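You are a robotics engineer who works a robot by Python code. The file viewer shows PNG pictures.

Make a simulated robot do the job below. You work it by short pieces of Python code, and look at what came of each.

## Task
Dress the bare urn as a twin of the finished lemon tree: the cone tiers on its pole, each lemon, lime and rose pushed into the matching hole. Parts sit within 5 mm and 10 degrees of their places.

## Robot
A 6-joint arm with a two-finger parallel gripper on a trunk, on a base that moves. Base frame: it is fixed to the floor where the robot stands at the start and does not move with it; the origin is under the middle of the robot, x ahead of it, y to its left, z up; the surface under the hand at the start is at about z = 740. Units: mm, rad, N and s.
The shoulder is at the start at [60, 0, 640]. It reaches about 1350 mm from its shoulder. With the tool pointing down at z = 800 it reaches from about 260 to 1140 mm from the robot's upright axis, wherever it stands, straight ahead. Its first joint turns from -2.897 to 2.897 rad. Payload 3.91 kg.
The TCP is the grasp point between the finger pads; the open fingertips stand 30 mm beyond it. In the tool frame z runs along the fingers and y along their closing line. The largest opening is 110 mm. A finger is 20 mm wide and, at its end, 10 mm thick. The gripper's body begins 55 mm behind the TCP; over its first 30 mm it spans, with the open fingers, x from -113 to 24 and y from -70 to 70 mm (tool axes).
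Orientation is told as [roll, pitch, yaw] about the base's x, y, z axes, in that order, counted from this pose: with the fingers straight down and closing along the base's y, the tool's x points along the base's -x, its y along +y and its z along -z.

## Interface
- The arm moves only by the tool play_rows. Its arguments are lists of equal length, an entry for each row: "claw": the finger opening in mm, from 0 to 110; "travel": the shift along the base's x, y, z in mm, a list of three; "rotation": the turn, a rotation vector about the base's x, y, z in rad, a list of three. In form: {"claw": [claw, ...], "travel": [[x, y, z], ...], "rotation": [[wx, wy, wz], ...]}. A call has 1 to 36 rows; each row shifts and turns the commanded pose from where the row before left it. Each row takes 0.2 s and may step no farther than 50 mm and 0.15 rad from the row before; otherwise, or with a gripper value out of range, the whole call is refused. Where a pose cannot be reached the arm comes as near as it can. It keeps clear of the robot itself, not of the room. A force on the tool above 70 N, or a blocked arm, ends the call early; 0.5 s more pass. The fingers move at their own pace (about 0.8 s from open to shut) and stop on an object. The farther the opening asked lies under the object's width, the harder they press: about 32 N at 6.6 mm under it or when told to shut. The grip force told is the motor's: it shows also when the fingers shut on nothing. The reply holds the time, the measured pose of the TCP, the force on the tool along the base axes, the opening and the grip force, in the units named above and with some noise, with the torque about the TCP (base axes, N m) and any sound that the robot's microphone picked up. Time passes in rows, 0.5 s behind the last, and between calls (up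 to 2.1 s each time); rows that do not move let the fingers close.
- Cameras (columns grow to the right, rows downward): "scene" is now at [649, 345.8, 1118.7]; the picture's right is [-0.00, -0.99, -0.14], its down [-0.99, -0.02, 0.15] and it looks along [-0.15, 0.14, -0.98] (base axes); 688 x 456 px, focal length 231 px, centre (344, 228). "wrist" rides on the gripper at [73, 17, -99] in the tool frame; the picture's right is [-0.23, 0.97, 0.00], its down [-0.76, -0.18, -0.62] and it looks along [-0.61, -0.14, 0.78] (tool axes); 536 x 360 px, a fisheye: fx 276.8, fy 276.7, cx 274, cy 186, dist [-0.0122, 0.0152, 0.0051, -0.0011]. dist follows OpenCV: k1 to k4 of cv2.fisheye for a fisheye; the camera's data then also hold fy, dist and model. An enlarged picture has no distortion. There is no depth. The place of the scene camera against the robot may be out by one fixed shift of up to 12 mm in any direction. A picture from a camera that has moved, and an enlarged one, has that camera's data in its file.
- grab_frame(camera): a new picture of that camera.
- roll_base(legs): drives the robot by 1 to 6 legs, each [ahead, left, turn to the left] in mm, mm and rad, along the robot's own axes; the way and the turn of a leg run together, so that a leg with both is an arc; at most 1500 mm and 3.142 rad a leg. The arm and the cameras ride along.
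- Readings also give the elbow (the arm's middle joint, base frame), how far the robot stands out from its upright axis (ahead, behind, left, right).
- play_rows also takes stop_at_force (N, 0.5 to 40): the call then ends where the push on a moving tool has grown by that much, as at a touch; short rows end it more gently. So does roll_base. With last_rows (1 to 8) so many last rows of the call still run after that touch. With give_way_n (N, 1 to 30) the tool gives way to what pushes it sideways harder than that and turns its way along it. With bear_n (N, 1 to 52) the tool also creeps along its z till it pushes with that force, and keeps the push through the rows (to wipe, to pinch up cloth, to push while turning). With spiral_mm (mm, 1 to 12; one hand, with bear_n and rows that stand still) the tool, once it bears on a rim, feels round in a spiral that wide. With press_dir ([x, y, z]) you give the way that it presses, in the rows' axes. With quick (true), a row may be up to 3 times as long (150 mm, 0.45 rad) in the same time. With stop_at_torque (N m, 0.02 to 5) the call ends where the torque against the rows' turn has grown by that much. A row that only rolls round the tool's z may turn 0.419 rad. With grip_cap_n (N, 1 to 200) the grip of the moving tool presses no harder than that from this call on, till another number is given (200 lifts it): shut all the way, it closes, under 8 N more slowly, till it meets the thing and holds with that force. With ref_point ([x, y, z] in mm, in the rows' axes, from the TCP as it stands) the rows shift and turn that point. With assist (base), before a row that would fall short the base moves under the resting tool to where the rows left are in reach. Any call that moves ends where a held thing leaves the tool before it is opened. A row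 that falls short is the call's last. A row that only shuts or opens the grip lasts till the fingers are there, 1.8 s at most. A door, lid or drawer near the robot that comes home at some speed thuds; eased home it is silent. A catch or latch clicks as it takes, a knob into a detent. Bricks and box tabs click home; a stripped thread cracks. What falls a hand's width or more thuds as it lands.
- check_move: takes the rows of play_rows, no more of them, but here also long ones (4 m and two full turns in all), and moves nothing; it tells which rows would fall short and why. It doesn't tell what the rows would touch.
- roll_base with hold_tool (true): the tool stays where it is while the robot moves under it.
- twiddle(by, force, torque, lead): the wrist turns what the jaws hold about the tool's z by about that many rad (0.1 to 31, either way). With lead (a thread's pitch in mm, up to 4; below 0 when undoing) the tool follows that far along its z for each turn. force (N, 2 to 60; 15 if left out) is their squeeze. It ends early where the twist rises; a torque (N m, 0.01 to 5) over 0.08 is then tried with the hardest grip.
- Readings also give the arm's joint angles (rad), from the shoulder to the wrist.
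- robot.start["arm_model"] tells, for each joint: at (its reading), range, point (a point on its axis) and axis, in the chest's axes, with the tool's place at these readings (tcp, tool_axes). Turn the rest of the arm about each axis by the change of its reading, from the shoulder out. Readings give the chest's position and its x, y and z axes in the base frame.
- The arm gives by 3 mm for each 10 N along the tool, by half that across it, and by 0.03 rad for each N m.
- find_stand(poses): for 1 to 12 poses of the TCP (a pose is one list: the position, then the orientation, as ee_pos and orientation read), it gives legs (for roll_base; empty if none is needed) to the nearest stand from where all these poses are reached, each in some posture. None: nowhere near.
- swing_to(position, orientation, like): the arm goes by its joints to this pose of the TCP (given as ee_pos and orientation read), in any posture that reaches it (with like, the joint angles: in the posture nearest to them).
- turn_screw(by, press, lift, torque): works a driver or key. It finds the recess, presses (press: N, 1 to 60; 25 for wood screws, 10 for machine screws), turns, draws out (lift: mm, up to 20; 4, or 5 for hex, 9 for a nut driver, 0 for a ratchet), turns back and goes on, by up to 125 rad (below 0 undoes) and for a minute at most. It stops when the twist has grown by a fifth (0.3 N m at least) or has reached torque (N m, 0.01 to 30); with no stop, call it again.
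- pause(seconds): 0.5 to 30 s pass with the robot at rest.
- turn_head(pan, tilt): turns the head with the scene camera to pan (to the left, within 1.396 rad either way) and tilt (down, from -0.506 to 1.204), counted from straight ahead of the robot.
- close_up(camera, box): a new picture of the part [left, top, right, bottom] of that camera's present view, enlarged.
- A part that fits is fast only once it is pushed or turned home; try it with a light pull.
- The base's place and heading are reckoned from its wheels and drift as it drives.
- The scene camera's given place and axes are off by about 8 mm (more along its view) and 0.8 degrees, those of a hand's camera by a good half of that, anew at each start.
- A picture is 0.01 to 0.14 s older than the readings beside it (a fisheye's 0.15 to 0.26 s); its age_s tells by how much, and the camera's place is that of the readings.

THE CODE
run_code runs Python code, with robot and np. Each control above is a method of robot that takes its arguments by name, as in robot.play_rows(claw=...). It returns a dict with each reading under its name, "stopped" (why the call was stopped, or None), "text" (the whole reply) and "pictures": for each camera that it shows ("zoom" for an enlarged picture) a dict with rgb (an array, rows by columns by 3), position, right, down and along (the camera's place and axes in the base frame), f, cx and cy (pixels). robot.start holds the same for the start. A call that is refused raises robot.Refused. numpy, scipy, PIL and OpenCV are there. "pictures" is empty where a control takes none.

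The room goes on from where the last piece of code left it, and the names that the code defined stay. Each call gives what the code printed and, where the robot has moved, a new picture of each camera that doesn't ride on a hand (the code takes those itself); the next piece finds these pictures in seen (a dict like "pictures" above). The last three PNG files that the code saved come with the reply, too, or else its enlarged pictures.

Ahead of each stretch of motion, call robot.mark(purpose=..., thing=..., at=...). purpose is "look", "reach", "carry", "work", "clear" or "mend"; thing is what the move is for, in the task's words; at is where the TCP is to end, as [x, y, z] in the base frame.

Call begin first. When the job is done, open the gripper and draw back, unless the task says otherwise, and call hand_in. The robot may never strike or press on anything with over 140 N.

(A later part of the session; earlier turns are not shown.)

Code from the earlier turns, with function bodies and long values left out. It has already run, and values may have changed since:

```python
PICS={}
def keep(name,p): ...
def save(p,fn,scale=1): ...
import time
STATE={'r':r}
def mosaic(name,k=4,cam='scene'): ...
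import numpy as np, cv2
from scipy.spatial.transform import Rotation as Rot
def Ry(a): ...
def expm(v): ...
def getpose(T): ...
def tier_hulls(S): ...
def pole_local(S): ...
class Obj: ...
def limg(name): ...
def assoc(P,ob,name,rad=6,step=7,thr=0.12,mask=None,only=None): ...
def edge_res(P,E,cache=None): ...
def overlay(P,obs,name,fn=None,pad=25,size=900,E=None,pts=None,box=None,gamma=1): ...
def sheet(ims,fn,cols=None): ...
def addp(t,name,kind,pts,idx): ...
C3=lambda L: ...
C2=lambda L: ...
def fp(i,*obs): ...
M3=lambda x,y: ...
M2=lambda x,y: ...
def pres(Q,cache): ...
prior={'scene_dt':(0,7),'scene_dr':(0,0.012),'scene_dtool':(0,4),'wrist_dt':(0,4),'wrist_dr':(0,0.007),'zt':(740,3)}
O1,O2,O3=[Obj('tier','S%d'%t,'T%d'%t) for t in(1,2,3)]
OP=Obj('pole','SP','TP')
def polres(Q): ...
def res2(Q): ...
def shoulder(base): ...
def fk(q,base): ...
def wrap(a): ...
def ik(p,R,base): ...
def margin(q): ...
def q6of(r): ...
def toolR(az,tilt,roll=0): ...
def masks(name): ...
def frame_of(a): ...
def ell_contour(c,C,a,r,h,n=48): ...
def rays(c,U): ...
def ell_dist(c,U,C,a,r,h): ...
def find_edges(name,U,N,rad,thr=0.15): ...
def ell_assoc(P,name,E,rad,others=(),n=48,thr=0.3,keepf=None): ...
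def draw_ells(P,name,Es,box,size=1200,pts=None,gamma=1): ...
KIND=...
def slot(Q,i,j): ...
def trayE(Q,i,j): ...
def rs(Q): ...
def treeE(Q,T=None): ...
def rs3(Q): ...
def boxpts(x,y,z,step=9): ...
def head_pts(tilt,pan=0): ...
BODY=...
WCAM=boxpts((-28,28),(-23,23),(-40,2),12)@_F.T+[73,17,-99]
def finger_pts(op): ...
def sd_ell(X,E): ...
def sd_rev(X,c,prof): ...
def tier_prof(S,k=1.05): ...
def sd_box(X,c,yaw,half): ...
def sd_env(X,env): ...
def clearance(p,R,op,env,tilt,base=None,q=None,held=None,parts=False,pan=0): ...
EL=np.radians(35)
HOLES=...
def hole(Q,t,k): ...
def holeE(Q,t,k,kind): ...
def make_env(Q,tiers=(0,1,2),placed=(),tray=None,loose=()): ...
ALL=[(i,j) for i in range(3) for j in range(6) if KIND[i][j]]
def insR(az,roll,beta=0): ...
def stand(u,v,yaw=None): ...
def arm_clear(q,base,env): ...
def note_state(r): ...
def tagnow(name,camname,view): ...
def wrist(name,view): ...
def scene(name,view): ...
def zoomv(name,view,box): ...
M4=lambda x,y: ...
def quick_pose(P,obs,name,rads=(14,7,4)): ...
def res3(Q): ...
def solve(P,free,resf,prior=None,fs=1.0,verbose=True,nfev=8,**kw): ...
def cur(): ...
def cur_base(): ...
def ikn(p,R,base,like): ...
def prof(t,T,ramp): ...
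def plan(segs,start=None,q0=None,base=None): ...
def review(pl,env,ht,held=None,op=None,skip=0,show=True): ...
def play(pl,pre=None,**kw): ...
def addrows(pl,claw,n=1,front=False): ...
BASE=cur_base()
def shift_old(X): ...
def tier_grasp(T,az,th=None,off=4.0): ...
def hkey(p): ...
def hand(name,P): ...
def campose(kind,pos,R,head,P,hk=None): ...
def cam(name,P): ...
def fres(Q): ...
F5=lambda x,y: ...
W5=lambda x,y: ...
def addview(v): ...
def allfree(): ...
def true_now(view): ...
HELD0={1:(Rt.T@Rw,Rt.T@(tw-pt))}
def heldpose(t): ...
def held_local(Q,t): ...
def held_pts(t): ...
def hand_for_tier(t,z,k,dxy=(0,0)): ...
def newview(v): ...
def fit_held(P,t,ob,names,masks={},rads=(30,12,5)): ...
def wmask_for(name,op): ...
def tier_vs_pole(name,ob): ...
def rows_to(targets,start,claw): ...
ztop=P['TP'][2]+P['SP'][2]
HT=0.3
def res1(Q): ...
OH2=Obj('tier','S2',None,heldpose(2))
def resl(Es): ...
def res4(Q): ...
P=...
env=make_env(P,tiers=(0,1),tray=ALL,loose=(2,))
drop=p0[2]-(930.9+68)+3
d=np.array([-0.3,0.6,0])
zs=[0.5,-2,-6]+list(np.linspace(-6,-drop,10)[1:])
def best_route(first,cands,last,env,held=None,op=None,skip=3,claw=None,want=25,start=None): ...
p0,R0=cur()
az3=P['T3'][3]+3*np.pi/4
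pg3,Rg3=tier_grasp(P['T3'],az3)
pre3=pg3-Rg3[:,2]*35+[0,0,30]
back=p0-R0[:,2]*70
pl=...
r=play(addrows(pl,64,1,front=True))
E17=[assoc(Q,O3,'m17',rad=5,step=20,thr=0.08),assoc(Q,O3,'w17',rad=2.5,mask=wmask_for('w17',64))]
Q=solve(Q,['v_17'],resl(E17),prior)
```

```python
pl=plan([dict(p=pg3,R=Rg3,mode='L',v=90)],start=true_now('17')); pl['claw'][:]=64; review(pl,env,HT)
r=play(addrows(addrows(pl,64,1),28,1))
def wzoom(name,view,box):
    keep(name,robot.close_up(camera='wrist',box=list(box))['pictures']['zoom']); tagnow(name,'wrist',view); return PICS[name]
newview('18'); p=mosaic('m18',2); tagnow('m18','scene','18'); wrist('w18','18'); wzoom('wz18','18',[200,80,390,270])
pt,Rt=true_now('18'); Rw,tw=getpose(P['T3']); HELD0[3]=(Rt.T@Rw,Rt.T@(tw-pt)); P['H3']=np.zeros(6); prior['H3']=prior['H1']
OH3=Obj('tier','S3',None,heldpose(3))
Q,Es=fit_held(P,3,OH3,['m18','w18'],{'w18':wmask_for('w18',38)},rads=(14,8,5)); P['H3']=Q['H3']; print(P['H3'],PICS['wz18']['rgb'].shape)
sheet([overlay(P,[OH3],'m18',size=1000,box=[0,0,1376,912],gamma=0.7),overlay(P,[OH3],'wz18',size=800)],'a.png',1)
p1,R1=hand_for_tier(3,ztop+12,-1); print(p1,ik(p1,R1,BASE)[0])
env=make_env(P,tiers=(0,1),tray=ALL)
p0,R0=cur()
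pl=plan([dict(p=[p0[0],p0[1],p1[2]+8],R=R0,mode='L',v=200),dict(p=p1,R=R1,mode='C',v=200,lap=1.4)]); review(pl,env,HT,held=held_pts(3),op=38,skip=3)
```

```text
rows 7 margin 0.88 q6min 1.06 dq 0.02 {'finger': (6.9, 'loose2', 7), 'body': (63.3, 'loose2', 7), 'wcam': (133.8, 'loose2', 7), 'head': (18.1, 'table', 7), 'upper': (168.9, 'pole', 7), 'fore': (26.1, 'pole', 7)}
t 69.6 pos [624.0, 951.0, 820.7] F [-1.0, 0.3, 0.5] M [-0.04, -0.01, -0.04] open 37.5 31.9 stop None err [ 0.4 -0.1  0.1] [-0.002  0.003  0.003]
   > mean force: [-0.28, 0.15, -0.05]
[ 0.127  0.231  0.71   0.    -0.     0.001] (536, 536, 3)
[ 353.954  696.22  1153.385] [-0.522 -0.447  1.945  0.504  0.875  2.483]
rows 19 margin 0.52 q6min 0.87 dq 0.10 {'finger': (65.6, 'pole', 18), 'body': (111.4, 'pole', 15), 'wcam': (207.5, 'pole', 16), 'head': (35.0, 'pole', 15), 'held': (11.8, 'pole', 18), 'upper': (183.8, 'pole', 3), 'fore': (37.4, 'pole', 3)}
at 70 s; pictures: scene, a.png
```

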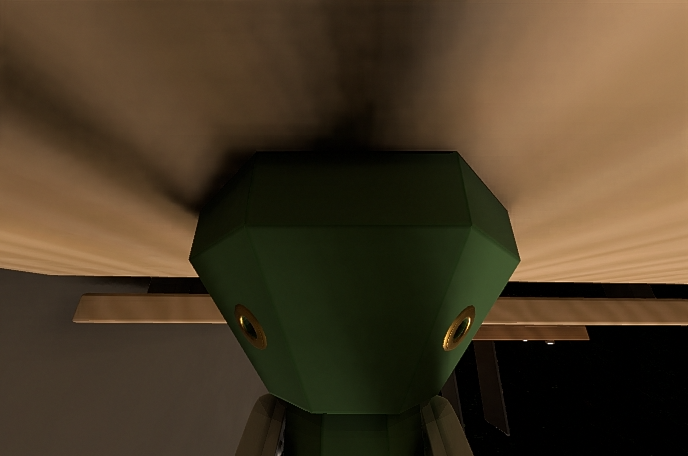

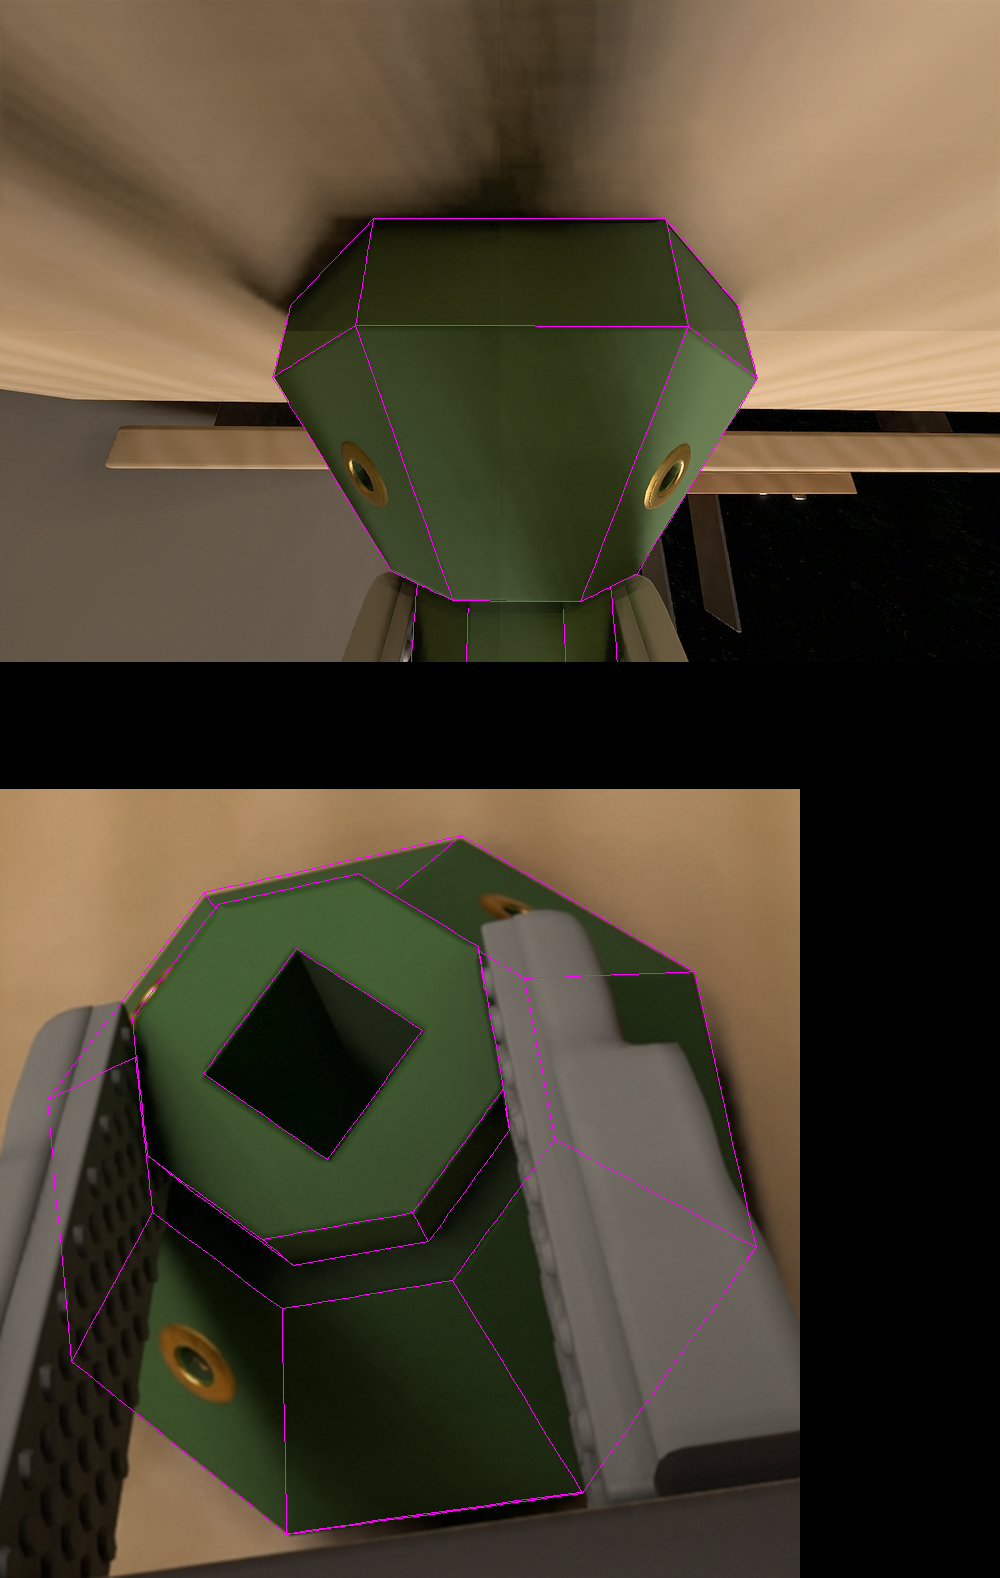

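```python
ztop=P['TP'][2]+P['SP'][2]
p1,R1=hand_for_tier(3,ztop+8,-1)
pl=plan([dict(p=[p0[0],p0[1],p1[2]+25],R=R0,mode='L',v=200),dict(p=p1+[0,0,25],R=R1,mode='C',v=200,lap=1.4),dict(p=p1,R=R1,mode='L',v=50,lap=0.35)]); out,mg,s6,dq=review(pl,env,HT,held=held_pts(3),op=38,skip=3)
assert out['held'][0]>7 and out['head'][0]>20
robot.mark(purpose='carry',thing='top cone tier',at=[354,696,1067])
r=play(pl); print(r['joint angles'])
newview('19'); p=mosaic('m19',3); tagnow('m19','scene','19'); wrist('w19','19')
P['B2']=np.array([*P['TP'][:2],P['TP'][2]+P['SP'][1]+68,P['TP'][3]]); OB2=Obj('tier','S2','B2')
Q,Es=fit_held(P,3,OH3,['m19','w19'],{'w19':wmask_for('w19',38)},rads=(8,5)); P['H3']=Q['H3']; print(P['H3'])
tier_vs_pole('m19',OH3)
sheet([overlay(P,[OH3,OP,OB2],'m19',size=1400,box=[0,0,2064,1368],gamma=0.7)],'a.png',1)
```

```text
rows 24 margin 0.50 q6min 0.87 dq 0.10 {'finger': (61.8, 'pole', 24), 'body': (122.8, 'pole', 24), 'wcam': (208.6, 'pole', 24), 'head': (54.1, 'pole', 16), 'held': (8.0, 'pole', 24), 'upper': (182.5, 'pole', 3), 'fore': (36.5, 'pole', 3)}
t 75.5 pos [353.5, 697.6, 1148.4] F [0.0, 0.6, -0.5] M [-0.01, 0.01, -0.01] open 37.5 31.7 stop None err [-0.5  1.4 -1.2] [ 0.001 -0.004 -0.003]
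[-0.527, -0.449, 0.0, 1.953, 0.503, 0.86, 2.482]
[0.024 0.349 0.823 0.003 0.003 0.004]
bore bottom - pole [0.1 1.8 7. ] rot deg [  0.49  -0.03 -89.97]
at 75 s; pictures: scene, a.png
```

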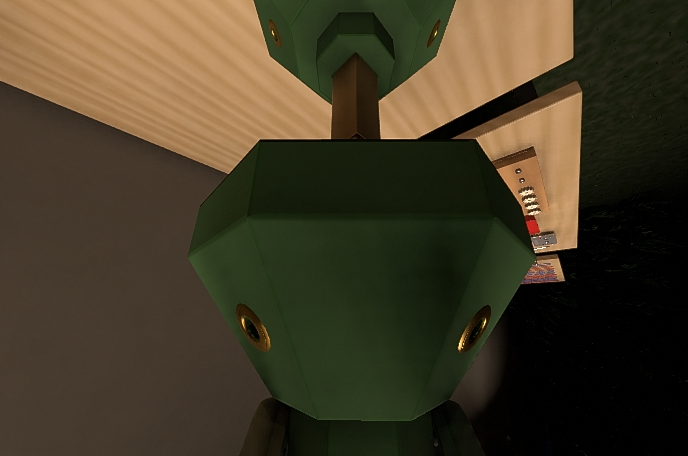

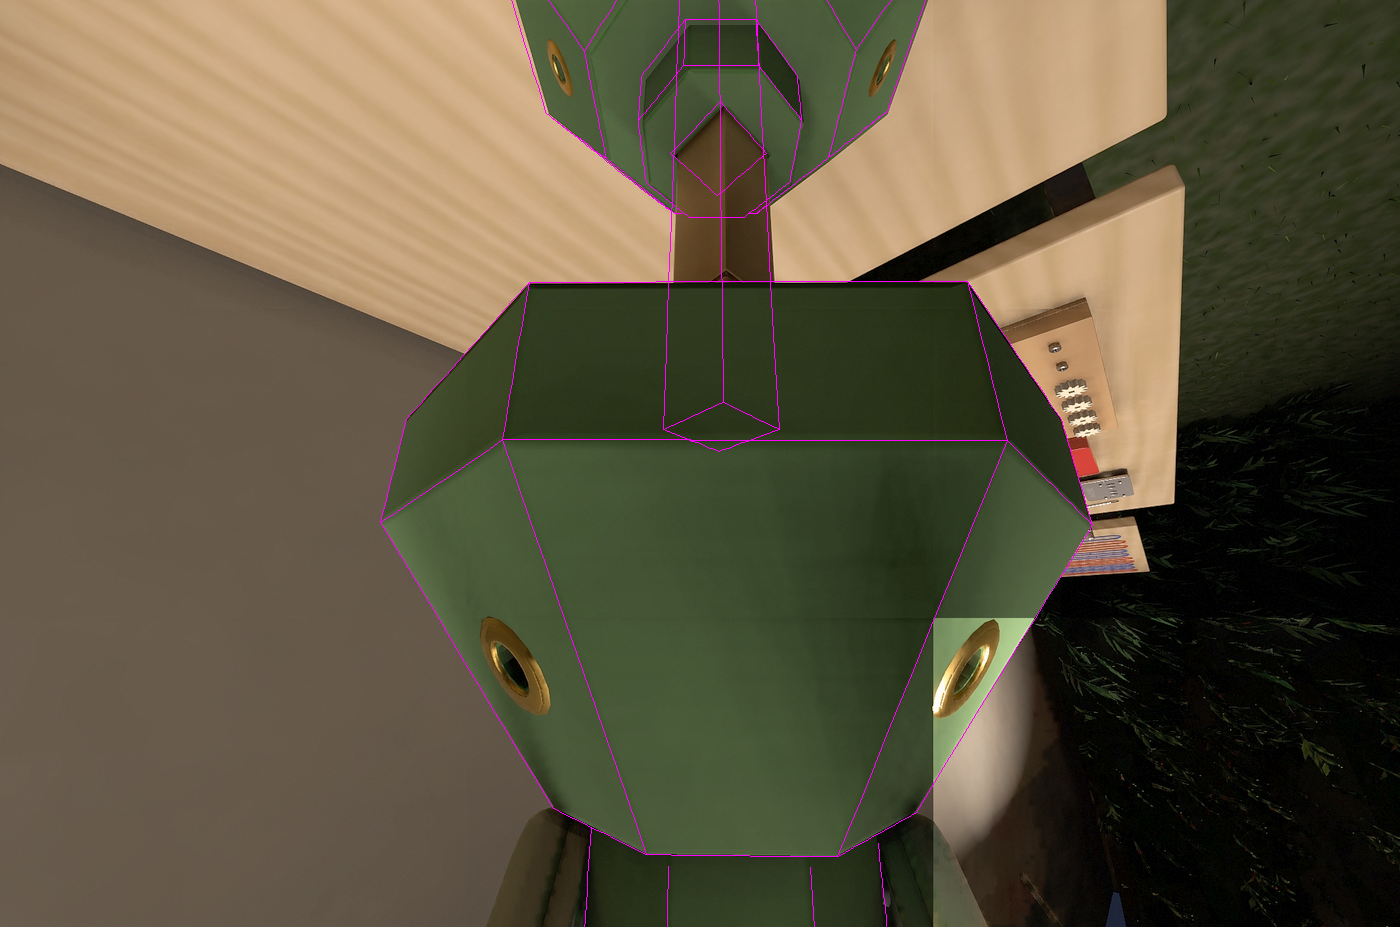

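```python
prior['B2']=(P['B2'].copy(),np.array([.3,.3,.3,.02]))
Q=dict(P)
for rad in(8,4):
    E19=[assoc(Q,OP,'m19',rad=rad,step=4,mask=lambda u:240<u[1]<400),assoc(Q,OB2,'m19',rad=rad,step=12,thr=0.08,mask=lambda u:u[1]<400 and not(980<u[0]<1150 and u[1]>225))]
    Q=solve(Q,['v_19','B2'],resl(E19),prior,verbose=rad==4)
P=Q; print([(E[1],len(E[2]),np.median(np.abs(edge_res(P,E))).round(2)) for E in E19])
tier_vs_pole('m19',OH3)
overlay(P,[OH3,OP,OB2],'m19','a.png',size=1200,box=[740,0,1400,450],gamma=0.7)
```

```text
med 0.286 n 227 it 1
   v_19 [0.2531, -0.951, 0.6037, -0.0023, 0.0001, -0.0001] +- [0.2021, 0.2864, 0.3033, 0.0012, 0.0009, 0.0015]
   B2 [364.389, 713.134, 918.4539, 0.2354] +- [0.1609, 0.2406, 0.2767, 0.0031]
[('m19', 9, np.float64(0.42)), ('m19', 218, np.float64(0.59))]
bore bottom - pole [0.34 0.66 7.57] rot deg [  0.37  -0.13 -89.97]
at 75 s; pictures: a.png
```

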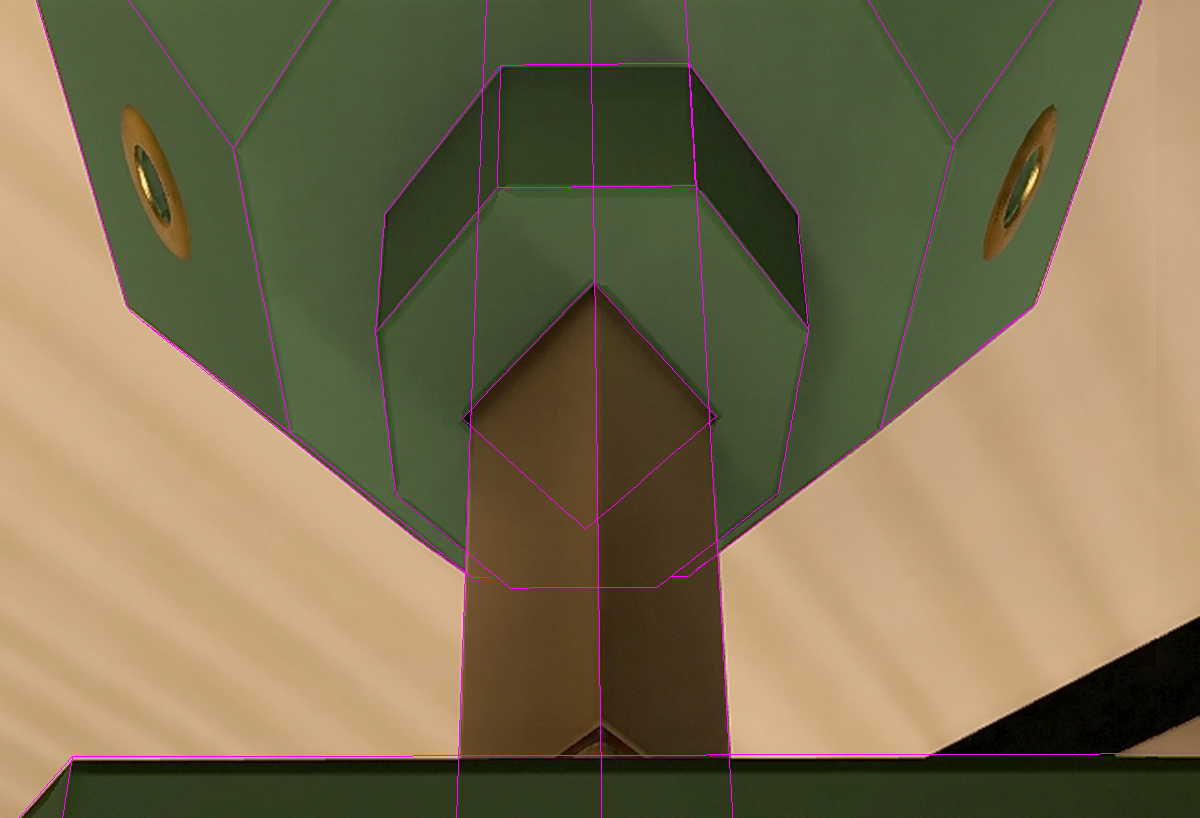

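```python
p0,R0=true_now('19'); d=np.array([-0.35,-0.65,0])
zs=[-2,-5,-8,-12,-17]+list(np.linspace(-17,-86,9)[1:])
pl=rows_to([(p0+d+[0,0,dz],R0) for dz in zs],(p0,R0),28)
r=play(pl,stop_at_force=7); print(r['joint angles'])
newview('20'); wrist('w20','20'); tier_vs_pole('w20',OH3); save(wzoom('wz20','20',[200,80,390,270]),'a.png',1.6)
```

```text
t 77.1 pos [353.2, 695.7, 1139.4] F [0.4, 0.8, -1.3] M [-0.02, -0.06, 0.02] open 37.5 31.6 stop stopped in row 6: the force on the tool changed by as much as was asked; the commanded pose now lies on the row's line, as far along as the tool got err [-0.2 -0.3 76.4] [ 0.008 -0.006 -0.002]
   > stopped in row 6: the force on the tool changed by as much as was asked; the commanded pose now lies on the row's line, as far along as the tool got
[-0.525, -0.454, 0.0, 1.974, 0.513, 0.843, 2.468]
bore bottom - pole [ 0.34  0.32 -1.83] rot deg [  1.02  -0.07 -90.09]
at 77 s; pictures: scene, a.png
```

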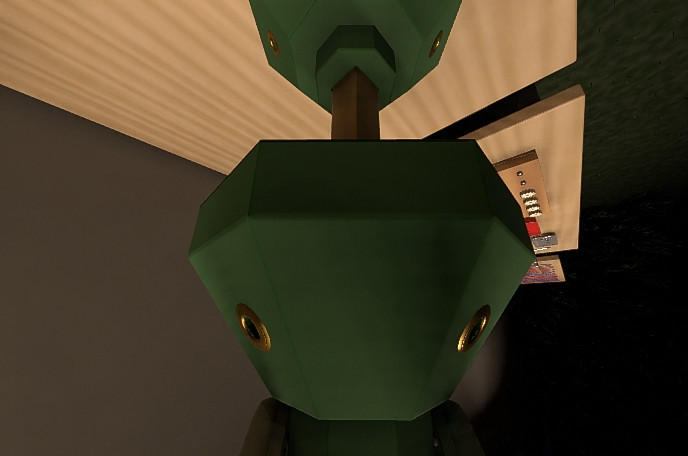

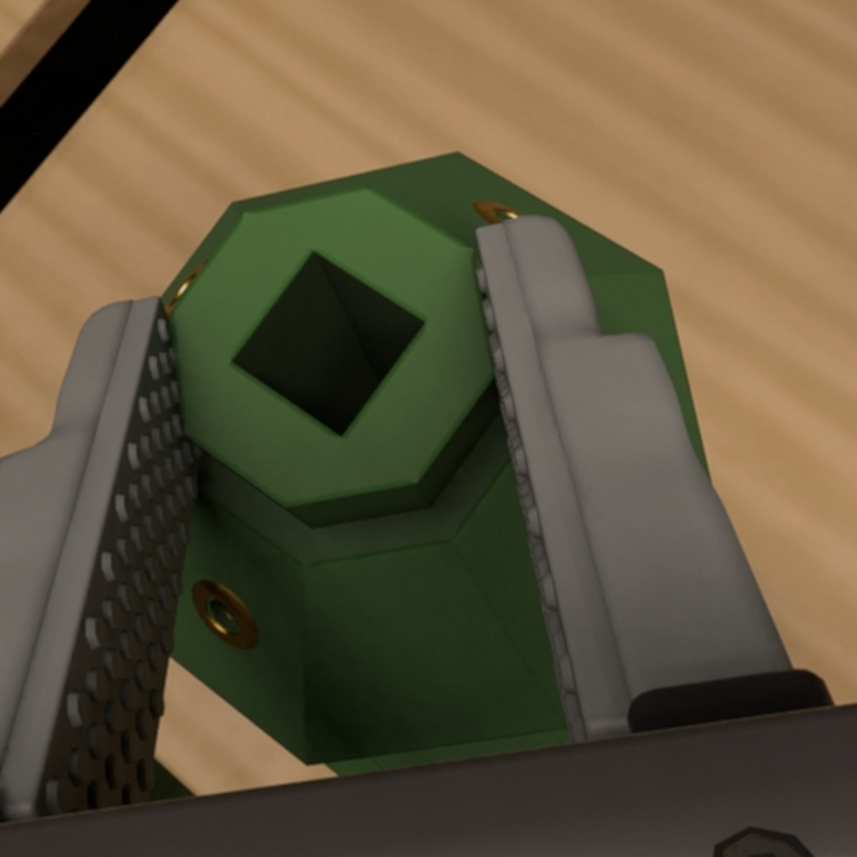

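```python
p=mosaic('m20',3); tagnow('m20','scene','20')
Q,Es=fit_held(P,3,OH3,['m20','w20'],{'w20':wmask_for('w20',38)},rads=(8,5)); print(Q['H3'],P['H3']); P['H3']=Q['H3']
Q=dict(P)
for rad in(8,4):
    E20=[assoc(Q,OP,'m20',rad=rad,step=4,mask=lambda u:280<u[1]<400),assoc(Q,OB2,'m20',rad=rad,step=12,thr=0.08,mask=lambda u:u[1]<400 and not(980<u[0]<1150 and u[1]>255))]
    Q=solve(Q,['v_20'],resl(E20),prior,verbose=rad==4)
P=Q; print([(E[1],len(E[2]),np.median(np.abs(edge_res(P,E))).round(2)) for E in E20])
tier_vs_pole('m20',OH3)
# the same held-tier fit from each camera alone
for names in(['m20'],['w20']):
    Q,Es=fit_held(P,3,OH3,names,{'w20':wmask_for('w20',38)},rads=(5,5)); R_,t_=OH3.Rt(Q,'m20'); print(names,Q['H3'],t_-[*P['TP'][:2],ztop])
overlay(P,[OH3,OP,OB2],'m20','a.png',size=1200,box=[740,0,1400,450],gamma=0.7)
```

```text
[-0.065  0.425  0.812  0.004  0.003  0.003] [0.024 0.349 0.823 0.003 0.003 0.004]
med 0.242 n 228 it 1
   v_20 [-0.4402, -0.4168, 0.8393, -0.0016, 0.0007, 0.0007] +- [0.165, 0.186, 0.1264, 0.0012, 0.001, 0.0013]
[('m20', 6, np.float64(0.57)), ('m20', 222, np.float64(0.48))]
bore bottom - pole [-0.05 -0.1  -1.04] rot deg [  0.98  -0.15 -90.08]
['m20'] [-0.179  0.519  0.792  0.003  0.002  0.003] [-0.038 -0.084 -1.056]
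['w20'] [-0.067  0.338 -0.514 -0.     0.    -0.003] [-0.324 -0.336 -2.366]
at 77 s; pictures: a.png
```

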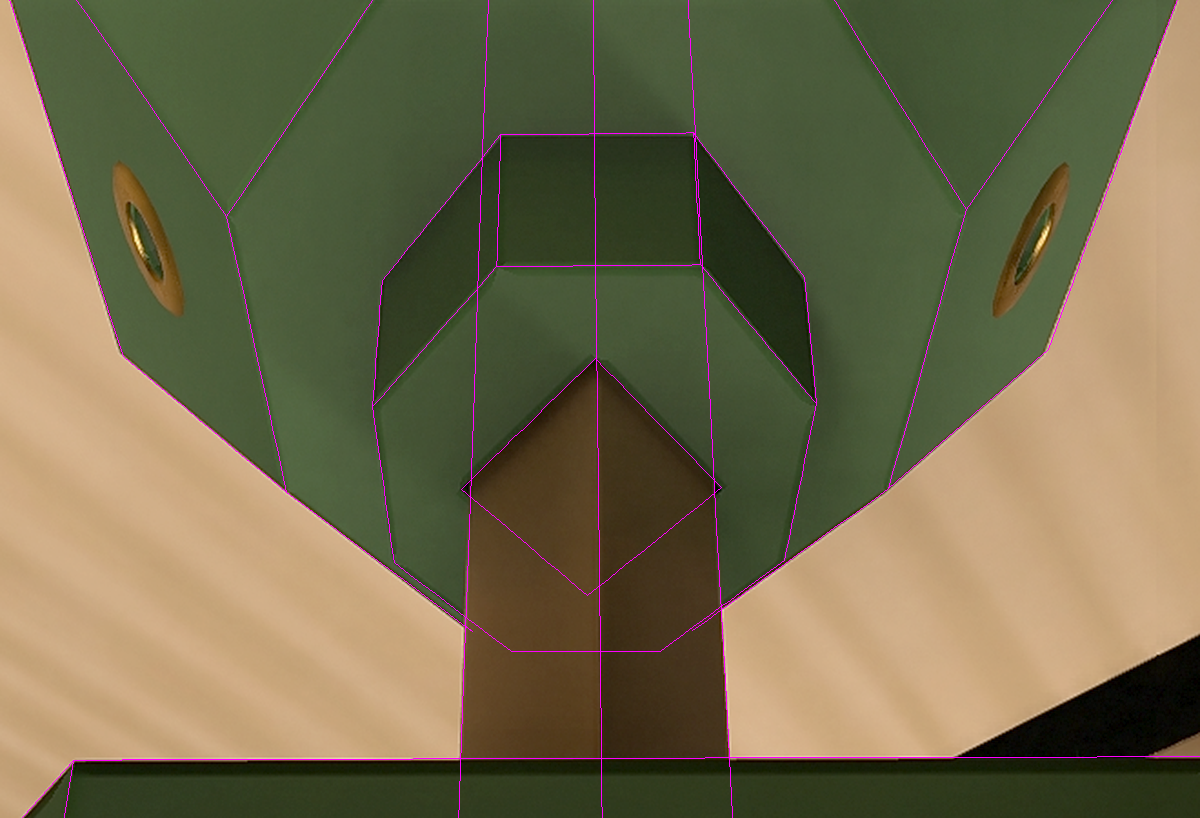

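```python
p0,R0=true_now('20'); Rh,th=OH3.Rt(P,'m20'); dR=expm([-0.013,0.002,0.001])
pa=th+dR@(p0-th)+[0.1,0.1,0]; print(pa-p0)
zs=[-1,-4,-8,-12,-17]+list(np.linspace(-17,-77,8)[1:])
pl=rows_to([(pa+[0,0,dz],dR@R0) for dz in zs],(p0,R0),28)
r=play(pl,stop_at_force=7); print(r['joint angles'])
newview('21'); wrist('w21','21'); tier_vs_pole('w21',OH3); save(wzoom('wz21','21',[200,80,390,270]),'a.png',1.6)
```

```text
[0.277 1.125 0.246]
t 81.4 pos [353.0, 696.1, 1066.3] F [1.3, 0.9, 0.0] M [0.06, -0.05, -0.05] open 37.5 31.3 stop stopped in row 12: the force on the tool changed by as much as was asked; the commanded pose now lies on the row's line, as far along as the tool got err [-0.  -0.3  2.8] [ 0.     0.007 -0.001]
   > stopped in row 12: the force on the tool changed by as much as was asked; the commanded pose now lies on the row's line, as far along as the tool got
[-0.531, -0.457, 0.0, 2.107, 0.559, 0.742, 2.395]
bore bottom - pole [ -0.51  -0.28 -75.29] rot deg [  0.02  -0.32 -90.07]
at 81 s; pictures: scene, a.png
```

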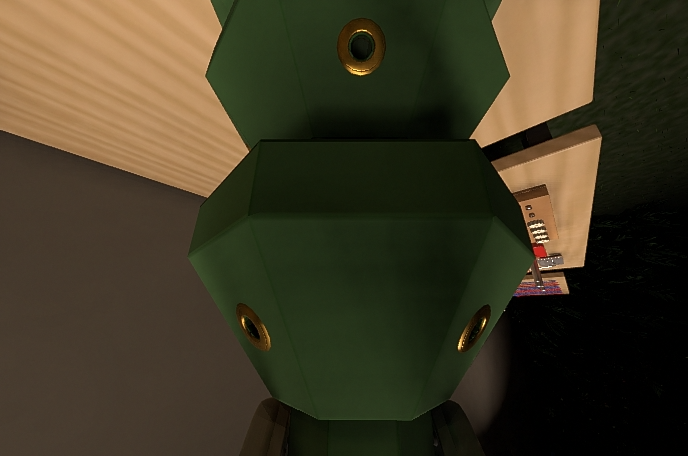

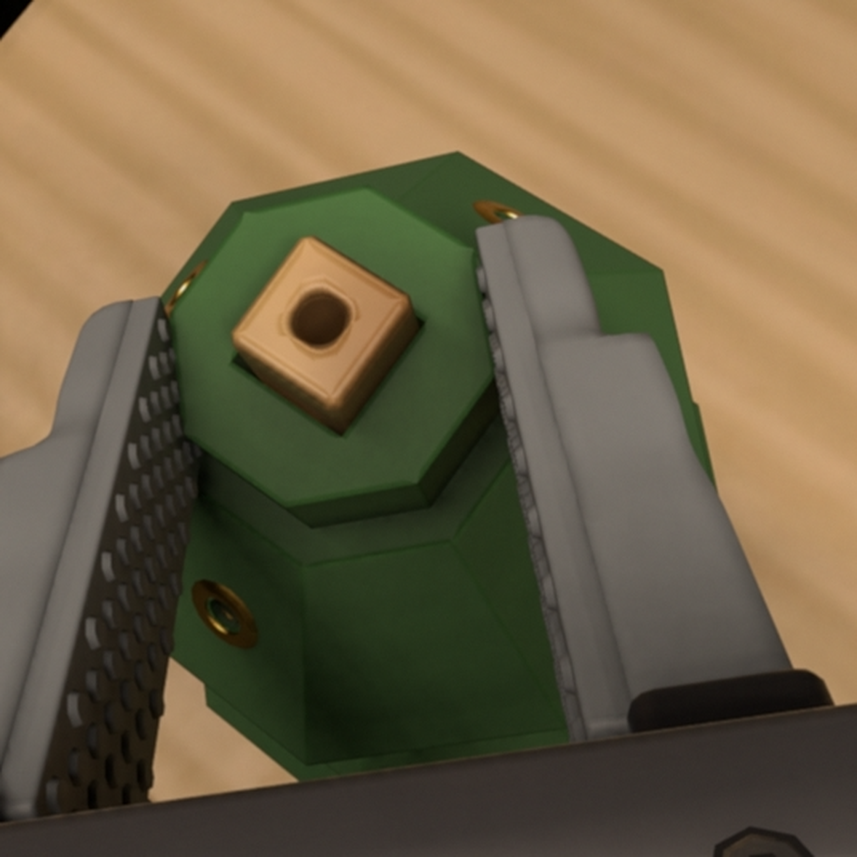

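```python
t0=time.time()
P['rose']=np.array([25.,21,797.]); DEP={'lemon':34.6,'lime':27.2,'rose':24.}; PICK=30.
GZ={'lemon':18.,'lime':18.,'rose':18.}
TOP=(3,0,'lemon')
def hole(Q,t,k):
    T=Q['TP']
    if t==3: return T[:3]+[0,0,Q['SP'][2]],np.array([0,0,1.]),0.
    B=Q['B%d'%(t+1)]; S=Q['S%d'%(t+1)]; az=B[3]+k*np.pi/4; er=np.array([np.cos(az),np.sin(az),0])
    return B[:3]+er*S[7]+[0,0,S[8]],er*np.cos(EL)+[0,0,np.sin(EL)],az
P['B1']=np.array([*P['TP'][:2],P['TP'][2]+P['SP'][1],P['TP'][3]]); P['B3']=P['B1']+[0,0,136,0]; OB3=Obj('tier','S3','B3')
def pickR(yaw,beta): return toolR(yaw+np.pi,0)@Ry(-beta)      # yaw: where the head camera lies
def ins_pose(H,roll,beta,back=0):
    h,a,az=hole(P,*H[:2]); R=insR(az,roll,beta) if H[0]<3 else pickR(roll,beta)
    return h+a*(DEP[H[2]]+back)-R[:,2]*GZ[H[2]],R
def pick_pose(ij,yaw,beta,up=0):
    R=pickR(yaw,beta); return trayE(P,*ij)[0]+[0,0,up]-R[:,2]*GZ[KIND[ij[0]][ij[1]]],R
BETAS=(0,10,20,25,30,35,40)
envS=make_env(P); envT=make_env(P,tray=ALL)[len(envS):]
PK={}
for ij in ALL:
    kind=KIND[ij[0]][ij[1]]; op=2*P[kind][0]+10
    for beta in BETAS:
        for yaw in range(0,360,15):
            p,R=pick_pose(ij,np.radians(yaw),np.radians(beta)); so=ik(p,R,BASE); s2=ik(p+[0,0,120],R,BASE)
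            if not so or not s2 or min(margin(so[0]),margin(s2[0]))<0.08 or so[0][4]<0.4: continue
            F=finger_pts(op)@R.T+p; O=np.concatenate([BODY,WCAM,head_pts(HT)])@R.T+p
            if sd_env(O,envS).min()<18 or sd_env(F,envS).min()<5 or arm_clear(so[0],BASE,envS)<25: continue
            dF=sd_env(F,envT).min(1); dO=sd_env(O,envT).min(1)
            PK[ij,beta,yaw]=(frozenset(x for x,a,b in zip(ALL,dF,dO) if x!=ij and(a<4 or b<10)),s2[0],p+[0,0,120],R)
IN={}
GROUPS=[HOLES[0:4],HOLES[4:8],HOLES[8:12],HOLES[12:16],[TOP]]
for g,G in enumerate(GROUPS):
    for H in G:
        env=make_env(P,placed=[x for GG in GROUPS[:g+1] for x in GG if x!=H]); env=[e for e in env if e[0] not in('wall','tray')]
        for beta in BETAS:
            for roll in (range(-180,180,15) if g>=3 else range(-45,46,15)):
                p,R=ins_pose(H,np.radians(roll),np.radians(beta)); p2,_=ins_pose(H,np.radians(roll),np.radians(beta),55)
                a,b=ik(p,R,BASE),ik(p2,R,BASE)
                if not a or not b: continue
                a,b=a[0],b[0]
                if min(margin(a),margin(b))<0.05 or min(a[4],b[4])<0.4 or np.abs(a-b).max()>0.8: continue
                c=clearance(p,R,2*P[H[2]][0]+6,env,HT,BASE,a,parts=True)
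                if c['finger'][0]<3 or min(c[k][0] for k in('body','wcam','head'))<12 or min(c['upper'][0],c['fore'][0])<15: continue
                IN[H,beta,roll]=(b,p2,R,c)
        print(H,[(be,[k[2] for k in IN if k[0]==H and k[1]==be]) for be in BETAS if any(k[0]==H and k[1]==be for k in IN)][:3])
print(len(PK),len(IN),time.time()-t0)
```

```text
(0, 1, 'lime') [(20, [-15, 0, 15, 30]), (25, [-30, -15, 0, 15, 30]), (30, [-30, -15, 15, 30, 45])]
(0, 3, 'lime') [(0, [-30, -15, 0, 15, 30]), (10, [-30, -15, 0, 15, 30]), (20, [-30, -15, 0, 15, 30])]
(0, 5, 'lime') [(0, [-30, -15, 0, 15, 30]), (10, [-30, -15, 0, 15, 30]), (20, [-30, -15, 0, 15, 30])]
(0, 7, 'lime') [(0, [-30, -15, 0, 15, 30]), (10, [-30, -15, 0, 15, 30]), (20, [-30, -15, 0, 15, 30])]
(0, 0, 'lemon') [(20, [-45, -30, -15, 0, 15]), (25, [-45, -30, -15, 0, 15, 30]), (30, [-45, -30, -15, 0, 15, 30])]
(0, 2, 'lemon') [(10, [-30, -15, 0, 15, 30, 45]), (20, [-30, -15, 0, 15, 30, 45]), (25, [-30, -15, 0, 15, 30, 45])]
(0, 4, 'lemon') [(0, [-45, -30, -15, 0, 15, 30, 45]), (10, [-45, -30, -15, 0, 15, 30, 45]), (20, [-45, -30, -15, 0, 15, 30, 45])]
(0, 6, 'lemon') [(0, [-45, -30, -15, 0, 15, 30, 45]), (10, [-45, -30, -15, 0, 15, 30, 45]), (20, [-45, -30, -15, 0, 15, 30, 45])]
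(1, 1, 'lemon') [(25, [15]), (30, [-15, 0, 15, 30]), (35, [-30, -15, 0, 15, 30])]
(1, 3, 'lemon') [(0, [-15, 0, 15]), (10, [-30, -15, 0, 15, 30]), (20, [-30, -15, 0, 15, 30])]
(1, 5, 'lemon') [(0, [-15, 0, 15]), (10, [-30, -15, 0, 15, 30]), (20, [-30, -15, 0, 15, 30])]
(1, 7, 'lemon') [(10, [-30, -15, 0, 15]), (20, [-30, -15, 0, 15, 30]), (25, [-30, -15, 0, 15, 30])]
(2, 0, 'rose') [(30, [-30, -15]), (35, [-60, -45, -30, -15, 0]), (40, [-75, -60, -45, -30, -15, 0, 15])]
(2, 2, 'rose') [(20, [0, 15, 30, 45, 60, 75, 90, 105]), (25, [0, 15, 30, 45, 60, 75, 90, 105]), (30, [-15, 0, 15, 30, 45, 60, 75, 90, 105, 120])]
(2, 4, 'rose') [(0, [-180, -165, -150, -135, -120, -105, -90, -45, -30, -15, 0, 15, 30, 45, 60, 75, 90, 105, 120, 135, 150, 165]), (10, [-180, -165, -150, -135, -120, -105, -90, -45, -30, -15, 0, 15, 30, 45, 60, 75, 90, 105, 120, 135, 150, 165]), (20, [-180, -165, -150, -135, -120, -105, -45, -30, -15, 0, 15, 30, 45, 60, 75, 90, 105, 120, 135, 150, 165])]
(2, 6, 'rose') [(0, [-180, -165, -150, -135, -120, -105, -90, -75, -60, -45, -30, -15, 0, 15, 30, 45, 60, 75, 120, 135, 150, 165]), (10, [-180, -165, -150, -135, -120, -105, -90, -75, -60, -45, -30, -15, 0, 15, 30, 45, 60, 75, 90, 120, 135, 150, 165]), (20, [-180, -165, -150, -135, -120, -105, -90, -75, -60, -45, -30, -15, 0, 15, 30, 45, 60, 75, 90, 120, 135, 150, 165])]
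(3, 0, 'lemon') [(0, [-180, -165, -120, -105, -90, -75, -60, -45, -30, -15, 0, 15, 30, 45, 60, 75, 90, 105, 120, 135, 150, 165]), (10, [-180, -165, -120, -105, -90, -75, -60, -45, -30, -15, 0, 15, 30, 45, 60, 75, 90, 105, 120, 135, 150, 165]), (20, [-75, -60, -45, -30, -15, 0, 15, 30, 45, 60, 75, 90, 105, 120, 135, 150, 165])]
2357 823 13.42173719406128
at 81 s; pictures: none, as the robot has not moved
```

```python
t0=time.time()
PKK=list(PK); INK=list(IN)
pq=np.array([PK[k][1] for k in PKK]); pp_=np.array([PK[k][2] for k in PKK]); pQ=Rot.from_matrix(np.array([PK[k][3] for k in PKK])).as_quat()
iq=np.array([IN[k][0] for k in INK]); ip_=np.array([IN[k][1] for k in INK]); iQ=Rot.from_matrix(np.array([IN[k][2] for k in INK])).as_quat()
def tcost(q,p,Qn):
    ang=2*np.arccos(np.clip(np.abs(pQ@Qn),0,1)); dq=np.abs(pq-q); j=np.maximum(dq[:,3],dq[:,5])
    return np.maximum(np.linalg.norm(pp_-p,axis=1)/225,np.maximum(ang,0.85*j)/0.69)+0.3*ang
CM=np.array([tcost(iq[i],ip_[i],iQ[i]) for i in range(len(INK))])   # insert x pick
bit={ij:1<<n for n,ij in enumerate(ALL)}
pblock=np.array([sum(bit[x] for x in PK[k][0]) for k in PKK]); pbit=np.array([bit[k[0]] for k in PKK]); pkind=np.array([KIND[k[0][0]][k[0][1]] for k in PKK]); pbeta=np.array([k[1] for k in PKK])
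ipen=np.array([0.03*k[1]+(0.012*abs(k[2]) if k[0][0]<2 else 0.004*abs(k[2]) if k[0][0]==2 else 0)+4*max(0,0.15-margin(IN[k][0]))+1.5*max(0,0.7-IN[k][0][4])+0.25*max(0,5-IN[k][3]['finger'][0]) for k in INK])
def search(done_holes,remaining,q,p,R,width=150):
    beam=[(0.,sum(bit[x] for x in remaining),frozenset(done_holes),tcost(q,p,Rot.from_matrix(R).as_quat()),[])]
    for G in GROUPS:
        for _ in [h for h in G if h not in done_holes]:
            nxt={}
            for c,rem,done,cin,seq in beam:
                ok=((pbit&rem)>0)&((pblock&rem)==0)&(pkind==G[0][2])
                for H in G:
                    if H in done: continue
                    for be in BETAS:
                        I=IDX.get((H,be)); J=np.nonzero(ok&(pbeta==be))[0]
                        if I is None or not len(J): continue
                        M=CM[np.ix_(I,J)]+cin[J]+ipen[I][:,None]
                        for b in set(pbit[J]):
                            m=np.where(pbit[J]==b,M,1e9); a1,a2=np.unravel_index(np.argmin(m),m.shape); key=(rem&~b,done|{H},H)
                            if key not in nxt or c+m[a1,a2]<nxt[key][0]: nxt[key]=(c+m[a1,a2],key[0],key[1],CM[I[a1]],seq+[(PKK[J[a2]],INK[I[a1]])])
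            beam=sorted(nxt.values(),key=lambda x:x[0])[:width]
    return beam[0]
IDX={}
for i,k in enumerate(INK): IDX.setdefault((k[0],k[1]),[]).append(i)
best=search([],ALL,q6of(STATE['r']),*cur()); SEQ=best[4]; print(best[0],time.time()-t0)
for a,b in SEQ: print(a,b,PK[a][1].round(2),IN[b][0].round(2),{k:v[0] for k,v in IN[b][3].items()})
```

```text
120.10071073425563 1.0622169971466064
((2, 0), 0, 210) ((0, 5, 'lime'), 0, 0) [ 0.39 -0.24  2.04  0.    1.33  2.23] [-0.24 -0.65  2.45  0.93  0.79  1.88] {'finger': 15.6, 'body': 76.0, 'wcam': 70.3, 'head': 74.5, 'upper': 262.7, 'fore': 162.5}
((0, 0), 0, 300) ((0, 7, 'lime'), 0, 0) [0.24 0.02 1.8  0.   1.33 0.82] [-0.23  0.15  1.8   0.66  1.9   0.77] {'finger': 15.6, 'body': 74.1, 'wcam': 70.3, 'head': 74.5, 'upper': 231.7, 'fore': 93.4}
((1, 4), 25, 15) ((0, 1, 'lime'), 25, 0) [ 0.8   0.13  1.71  0.42  1.12 -1.21] [-0.8   0.24  1.57 -0.11  1.85 -0.21] {'finger': 13.3, 'body': 50.1, 'wcam': 20.9, 'head': 81.9, 'upper': 229.8, 'fore': 39.8}
((1, 0), 0, 90) ((0, 3, 'lime'), 0, 0) [ 0.3  -0.11  1.93 -0.    1.32 -1.87] [-1.34 -0.12  2.1  -0.89  1.58 -1.05] {'finger': 15.6, 'body': 76.0, 'wcam': 70.3, 'head': 74.5, 'upper': 258.4, 'fore': 159.6}
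((2, 1), 0, 135) ((0, 4, 'lemon'), 0, 15) [ 0.52 -0.16  1.96 -0.    1.34 -2.87] [-1.3  -0.58  2.41 -1.01  1.02 -1.37] {'finger': 4.8, 'body': 75.8, 'wcam': 79.0, 'head': 61.7, 'upper': 262.7, 'fore': 169.0}
((2, 5), 0, 225) ((0, 6, 'lemon'), 0, 15) [0.84 0.23 1.53 0.   1.38 1.52] [-0.01 -0.2   2.16  0.93  1.51  1.39] {'finger': 4.8, 'body': 75.8, 'wcam': 79.0, 'head': 61.7, 'upper': 262.0, 'fore': 169.0}
((0, 2), 25, 300) ((0, 0, 'lemon'), 25, 0) [ 0.35  0.02  1.82 -0.33  0.99  0.84] [-0.54  0.23  1.57  0.16  1.84  0.32] {'finger': 3.7, 'body': 55.4, 'wcam': 28.3, 'head': 68.7, 'upper': 226.4, 'fore': 51.6}
((1, 1), 10, 45) ((0, 2, 'lemon'), 10, 15) [ 0.49 -0.07  1.88  0.17  1.28 -1.31] [-1.1   0.16  1.73 -0.53  1.85 -0.44] {'finger': 4.7, 'body': 70.5, 'wcam': 61.4, 'head': 63.5, 'upper': 242.3, 'fore': 115.7}
((2, 3), 0, 120) ((1, 3, 'lemon'), 0, 0) [ 0.71  0.02  1.78 -0.    1.34 -2.8 ] [-1.32 -0.16  2.   -0.9   1.65 -1.18] {'finger': 17.8, 'body': 74.3, 'wcam': 98.3, 'head': 43.7, 'upper': 259.8, 'fore': 171.2}
((2, 4), 0, 210) ((1, 5, 'lemon'), 0, 0) [0.78 0.12 1.67 0.   1.36 1.84] [-0.27 -0.65  2.32  0.83  0.85  2.04] {'finger': 17.8, 'body': 74.3, 'wcam': 98.3, 'head': 43.7, 'upper': 262.7, 'fore': 171.2}
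((1, 2), 10, 285) ((1, 7, 'lemon'), 10, 0) [ 0.48 -0.01  1.82 -0.14  1.22  0.88] [-0.27  0.08  1.7   0.58  1.9   0.87] {'finger': 19.8, 'body': 68.1, 'wcam': 81.5, 'head': 56.0, 'upper': 244.2, 'fore': 139.8}
((0, 4), 30, 0) ((1, 1, 'lemon'), 30, 0) [ 0.69  0.16  1.67  0.41  0.93 -0.87] [-0.79  0.18  1.5  -0.1   1.89 -0.23] {'finger': 21.0, 'body': 52.1, 'wcam': 46.3, 'head': 76.1, 'upper': 238.6, 'fore': 87.4}
((0, 1), 20, 60) ((2, 2, 'rose'), 20, 30) [ 0.47  0.06  1.78  0.36  1.29 -1.61] [-1.08  0.02  1.62 -0.58  1.86 -0.35] {'finger': 13.4, 'body': 80.8, 'wcam': 102.1, 'head': 68.4, 'upper': 254.0, 'fore': 146.0}
((2, 2), 0, 120) ((2, 4, 'rose'), 0, 0) [ 0.63 -0.07  1.9  -0.    1.31 -2.71] [-1.19 -0.56  2.17 -0.88  1.06 -1.92] {'finger': 16.2, 'body': 81.8, 'wcam': 130.2, 'head': 50.9, 'upper': 262.7, 'fore': 180.9}
((1, 3), 0, 285) ((2, 6, 'rose'), 0, 0) [0.61 0.12 1.69 0.   1.33 0.71] [-0.09 -0.25  1.97  0.95  1.6   1.38] {'finger': 16.2, 'body': 81.7, 'wcam': 130.2, 'head': 50.7, 'upper': 262.7, 'fore': 179.1}
((0, 3), 35, 330) ((2, 0, 'rose'), 35, -15) [ 0.53  0.02  1.88 -0.    0.63  0.01] [-0.52  0.09  1.48  0.26  1.87  0.15] {'finger': 13.1, 'body': 68.5, 'wcam': 98.4, 'head': 74.2, 'upper': 247.5, 'fore': 135.1}
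((1, 5), 0, 30) ((3, 0, 'lemon'), 0, 30) [ 0.75  0.31  1.42 -0.    1.41 -1.26] [-0.7  -0.14  1.54  0.    1.74  0.18] {'finger': 27.6, 'body': 107.6, 'wcam': 142.4, 'head': 78.4, 'upper': 260.8, 'fore': 199.6}
at 81 s; pictures: none, as the robot has not moved
```

```python
lib8 = r'''
def fruit_pts(kind,C,a):
    """points of a held piece; C centre, a = outward axis (tool axes)"""
    r,h=P[kind][:2]; F=frame_of(a); t=np.arange(12)*np.pi/6; out=[]
    for ph in np.linspace(-1.3,1.3,7): out.append(np.stack([r*np.cos(ph)*np.cos(t),r*np.cos(ph)*np.sin(t),np.full(12,h*np.sin(ph))],1))
    L=TIPL[kind]; out.append(np.array([[x,y,-z] for z in np.linspace(h,L,5) for x,y in((2.5,0),(-2.5,0),(0,2.5),(0,-2.5))]))
    return np.concatenate(out)@F.T+C
def near_env(env,pts,rad):
    D=sd_env(pts,env).min(1); return [e for e,d in zip(env,D) if d<rad]
def score_plan(pl,env,held,op,want,ends):
    worst=(1e9,); X0={}
    for i in range(1,pl['n']+1):
        p,R=pl['poses'][i]; q=pl['q'][i]; o=op if op is not None else pl['claw'][i-1]
        d=min(np.linalg.norm(p-e) for e in ends)
        c=clearance(p,R,o,near_env(env,np.array([p-R[:,2]*80]),260) or env[:1],HT,held=held,parts=True); c['arm']=(arm_clear(q,BASE,env[:9]),'')
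        for k,(v,nm) in c.items():
            req=min(want,(-30 if k=='held' else -12 if k=='finger' else 5)+(0.33 if k=='held' else 0.22)*d) if k in('held','finger') else min(want,8+0.2*d)
            if k=='finger': req=max(req,2.5)
            if k=='held' and d>28: req=max(req,2)
            if v-req<worst[0]: worst=(v-req,k,nm,i,v)
    return worst
def route(first,last,env,held=None,op=None,claw=None,start=None,want=24,tries=70,seed=0,ends=None,maxn=36):
    rng=np.random.default_rng(seed); p0,R0=cur() if start is None else start
    q=ikn(p0,R0,BASE,q6of(STATE['r']))
    for s_ in first: q=ikn(s_['p'],s_['R'],BASE,q)
    pa=np.array(first[-1]['p']); pb=np.array(last[0]['p']); qb=ik(pb,last[0]['R'],BASE)[0]
    ends=ends or [p0,np.array(last[-1]['p'])]
    def build(x):
        if x['via'] is None: mids=[]; l0=dict(last[0],mode=x['mode'],lap=x['lap0'])
        else:
            Rv=fk(q+x['f']*(qb-q),BASE)[1]; mids=[dict(p=x['via'],R=Rv,mode='C',lap=x['lap0'])]; l0=dict(last[0],mode='C',lap=x['lap1'])
        try: pl=plan(first+mids+[l0]+last[1:],start=(p0,R0))
        except (ValueError,IndexError): return -1e9,None,None
        if claw is not None: pl['claw'][:]=claw
        mg=min(margin(y) for y in pl['q'][2:]); s6=np.abs(pl['q'][:,4]).min(); dq=np.abs(np.diff(pl['q'],axis=0)).max()
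        pen=300*max(0,0.04-mg)+100*max(0,0.33-s6)+60*max(0,dq-0.26)+3*max(0,pl['n']-maxn)
        ln=np.linalg.norm(pl['travel'],axis=1).sum()
        if -pen-pl['n']-0.012*ln<best[0]: return -1e9,None,None
        w=score_plan(pl,env,held,op,want,ends)
        return 3*min(w[0],0)-pen-pl['n']-0.012*ln,pl,(w,round(mg,2),round(s6,2),round(dq,2),round(ln))
    best=(-1e8,None,None,None)
    cands=[dict(via=None,mode=m,lap0=l) for m in 'CJ' for l in(0.7,0.5,0.3)]
    for it in range(tries):
        if it<len(cands): x=cands[it]
        elif it<tries*0.5 or best[3] is None or best[3]['via'] is None:
            f=rng.uniform(0.2,0.8); x=dict(via=pa+f*(pb-pa)+rng.normal(0,1,3)*[70,70,45]+[0,0,45],f=np.clip(f+rng.normal(0,0.08),0.05,0.95),lap0=rng.uniform(0.35,0.7),lap1=rng.uniform(0.6,0.9))
        else:
            x=dict(best[3]); x['via']=x['via']+rng.normal(0,18,3); x['f']=np.clip(x['f']+rng.normal(0,0.04),0.03,0.97); x['lap0']=np.clip(x['lap0']+rng.normal(0,.05),.3,.8); x['lap1']=np.clip(x['lap1']+rng.normal(0,.08),.55,1.1)
        sc,pl,info=build(x)
        if sc>best[0]: best=(sc,pl,info,x)
    pl=best[1]; pl['info']=best[2]; x=best[3]
    print('route rows',pl['n'],'worst',[round(v,1) if isinstance(v,float) else v for v in best[2][0]],'margin,q6,dq,len',best[2][1:],'via',None if x['via'] is None else x['via'].round(),x.get('mode'))
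    return pl
'''
open('lib8.py','w').write(lib8); exec(lib8)
TIPL={'lemon':63.6,'lime':56.,'rose':52.}
DONE=[]; LEFT=list(ALL)
def env_now(skip=None): return make_env(P,placed=DONE,tray=[x for x in LEFT if x!=skip])
PRE=38.
def plan_fetch(n,retreat,claw0=None,**kw):
    (ij,beta,yaw),_=SEQ[n]; kind=KIND[ij[0]][ij[1]]; op=2*P[kind][0]+11
    pg,Rg=pick_pose(ij,np.radians(yaw),np.radians(beta)); p0,R0=cur()
    pl=route([dict(p=p0+retreat,R=R0,mode='L',v=130,ramp=0.5)],[dict(p=pg+[0,0,PRE+45],R=Rg),dict(p=pg+[0,0,PRE],R=Rg,mode='L',v=130,lap=0.55,ramp=0.5)],env_now(),claw=max(op,claw0 or 0),ends=[p0,pg],**kw)
    if claw0 is not None: pl['claw'][:6]=claw0
    pl['claw'][6:]=op; pl['goal']=pg
    return pl
t0=time.time(); p0,R0=cur(); pl=plan_fetch(0,-R0[:,2]*60,claw0=60); print(time.time()-t0); review(pl,env_now(),HT,skip=2)
print(np.array([p for p,R in pl['poses']]).round())
```

```text
route rows 16 worst [3.8, 'finger', 'tier2', 1, 6.3] margin,q6,dq,len (0.4, np.float64(0.74), np.float64(0.09), 558) via None C
1.220940351486206
rows 16 margin 0.40 q6min 0.74 dq 0.09 {'finger': (12.6, 'tray(2, 1)', 16), 'body': (63.7, 'tray(2, 1)', 16), 'wcam': (107.9, 'tray(1, 1)', 16), 'head': (46.7, 'tray(2, 1)', 16), 'upper': (261.7, 'table', 16), 'fore': (171.3, 'tray(2, 1)', 16)}
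[[ 353.  696. 1066.]
 [ 352.  694. 1068.]
 [ 345.  680. 1078.]
 [ 338.  649. 1086.]
 [ 338.  606. 1079.]
 [ 344.  566. 1062.]
 [ 351.  527. 1044.]
 [ 358.  488. 1025.]
 [ 365.  449. 1007.]
 [ 371.  410.  989.]
 [ 378.  371.  971.]
 [ 385.  332.  952.]
 [ 392.  293.  934.]
 [ 399.  255.  916.]
 [ 403.  232.  889.]
 [ 404.  225.  863.]
 [ 404.  225.  858.]]
at 81 s; pictures: none, as the robot has not moved
```

```python
robot.mark(purpose='reach',thing='lime',at=pl['goal'].round(1).tolist())
r=play(addrows(pl,60,1,front=True)); print(r['joint angles'],r['stands out'])
VN=[21]
def look(k=2):
    VN[0]+=1; v=str(VN[0]); newview(v); mosaic('m'+v,k); tagnow('m'+v,'scene',v); wrist('w'+v,v); wzoom('wz'+v,v,[170,50,430,260]); return v
v=look(3)
Es=[trayE(P,*ij) for ij in LEFT if KIND[ij[0]][ij[1]]!='rose']
sheet([draw_ells(P,'m'+v,Es,[0,0,2064,1368],1200),draw_ells(P,'wz'+v,Es,[0,0,536,433],900)],'a.png',1); print(PICS['wz'+v]['rgb'].shape)
```

```text
t 86.0 pos [404.6, 224.2, 858.0] F [-0.3, -0.3, 0.2] M [-0.04, -0.01, 0.01] open 55.6 0.0 stop None err [ 0.8 -1.1  0.4] [-0.001  0.005  0.005]
[0.389, -0.202, 0.0, 2.166, -0.003, 1.182, 2.231] [574.0, 305.0, 305.0, 305.0]
(536, 536, 3)
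at 86 s; pictures: scene, a.png
```

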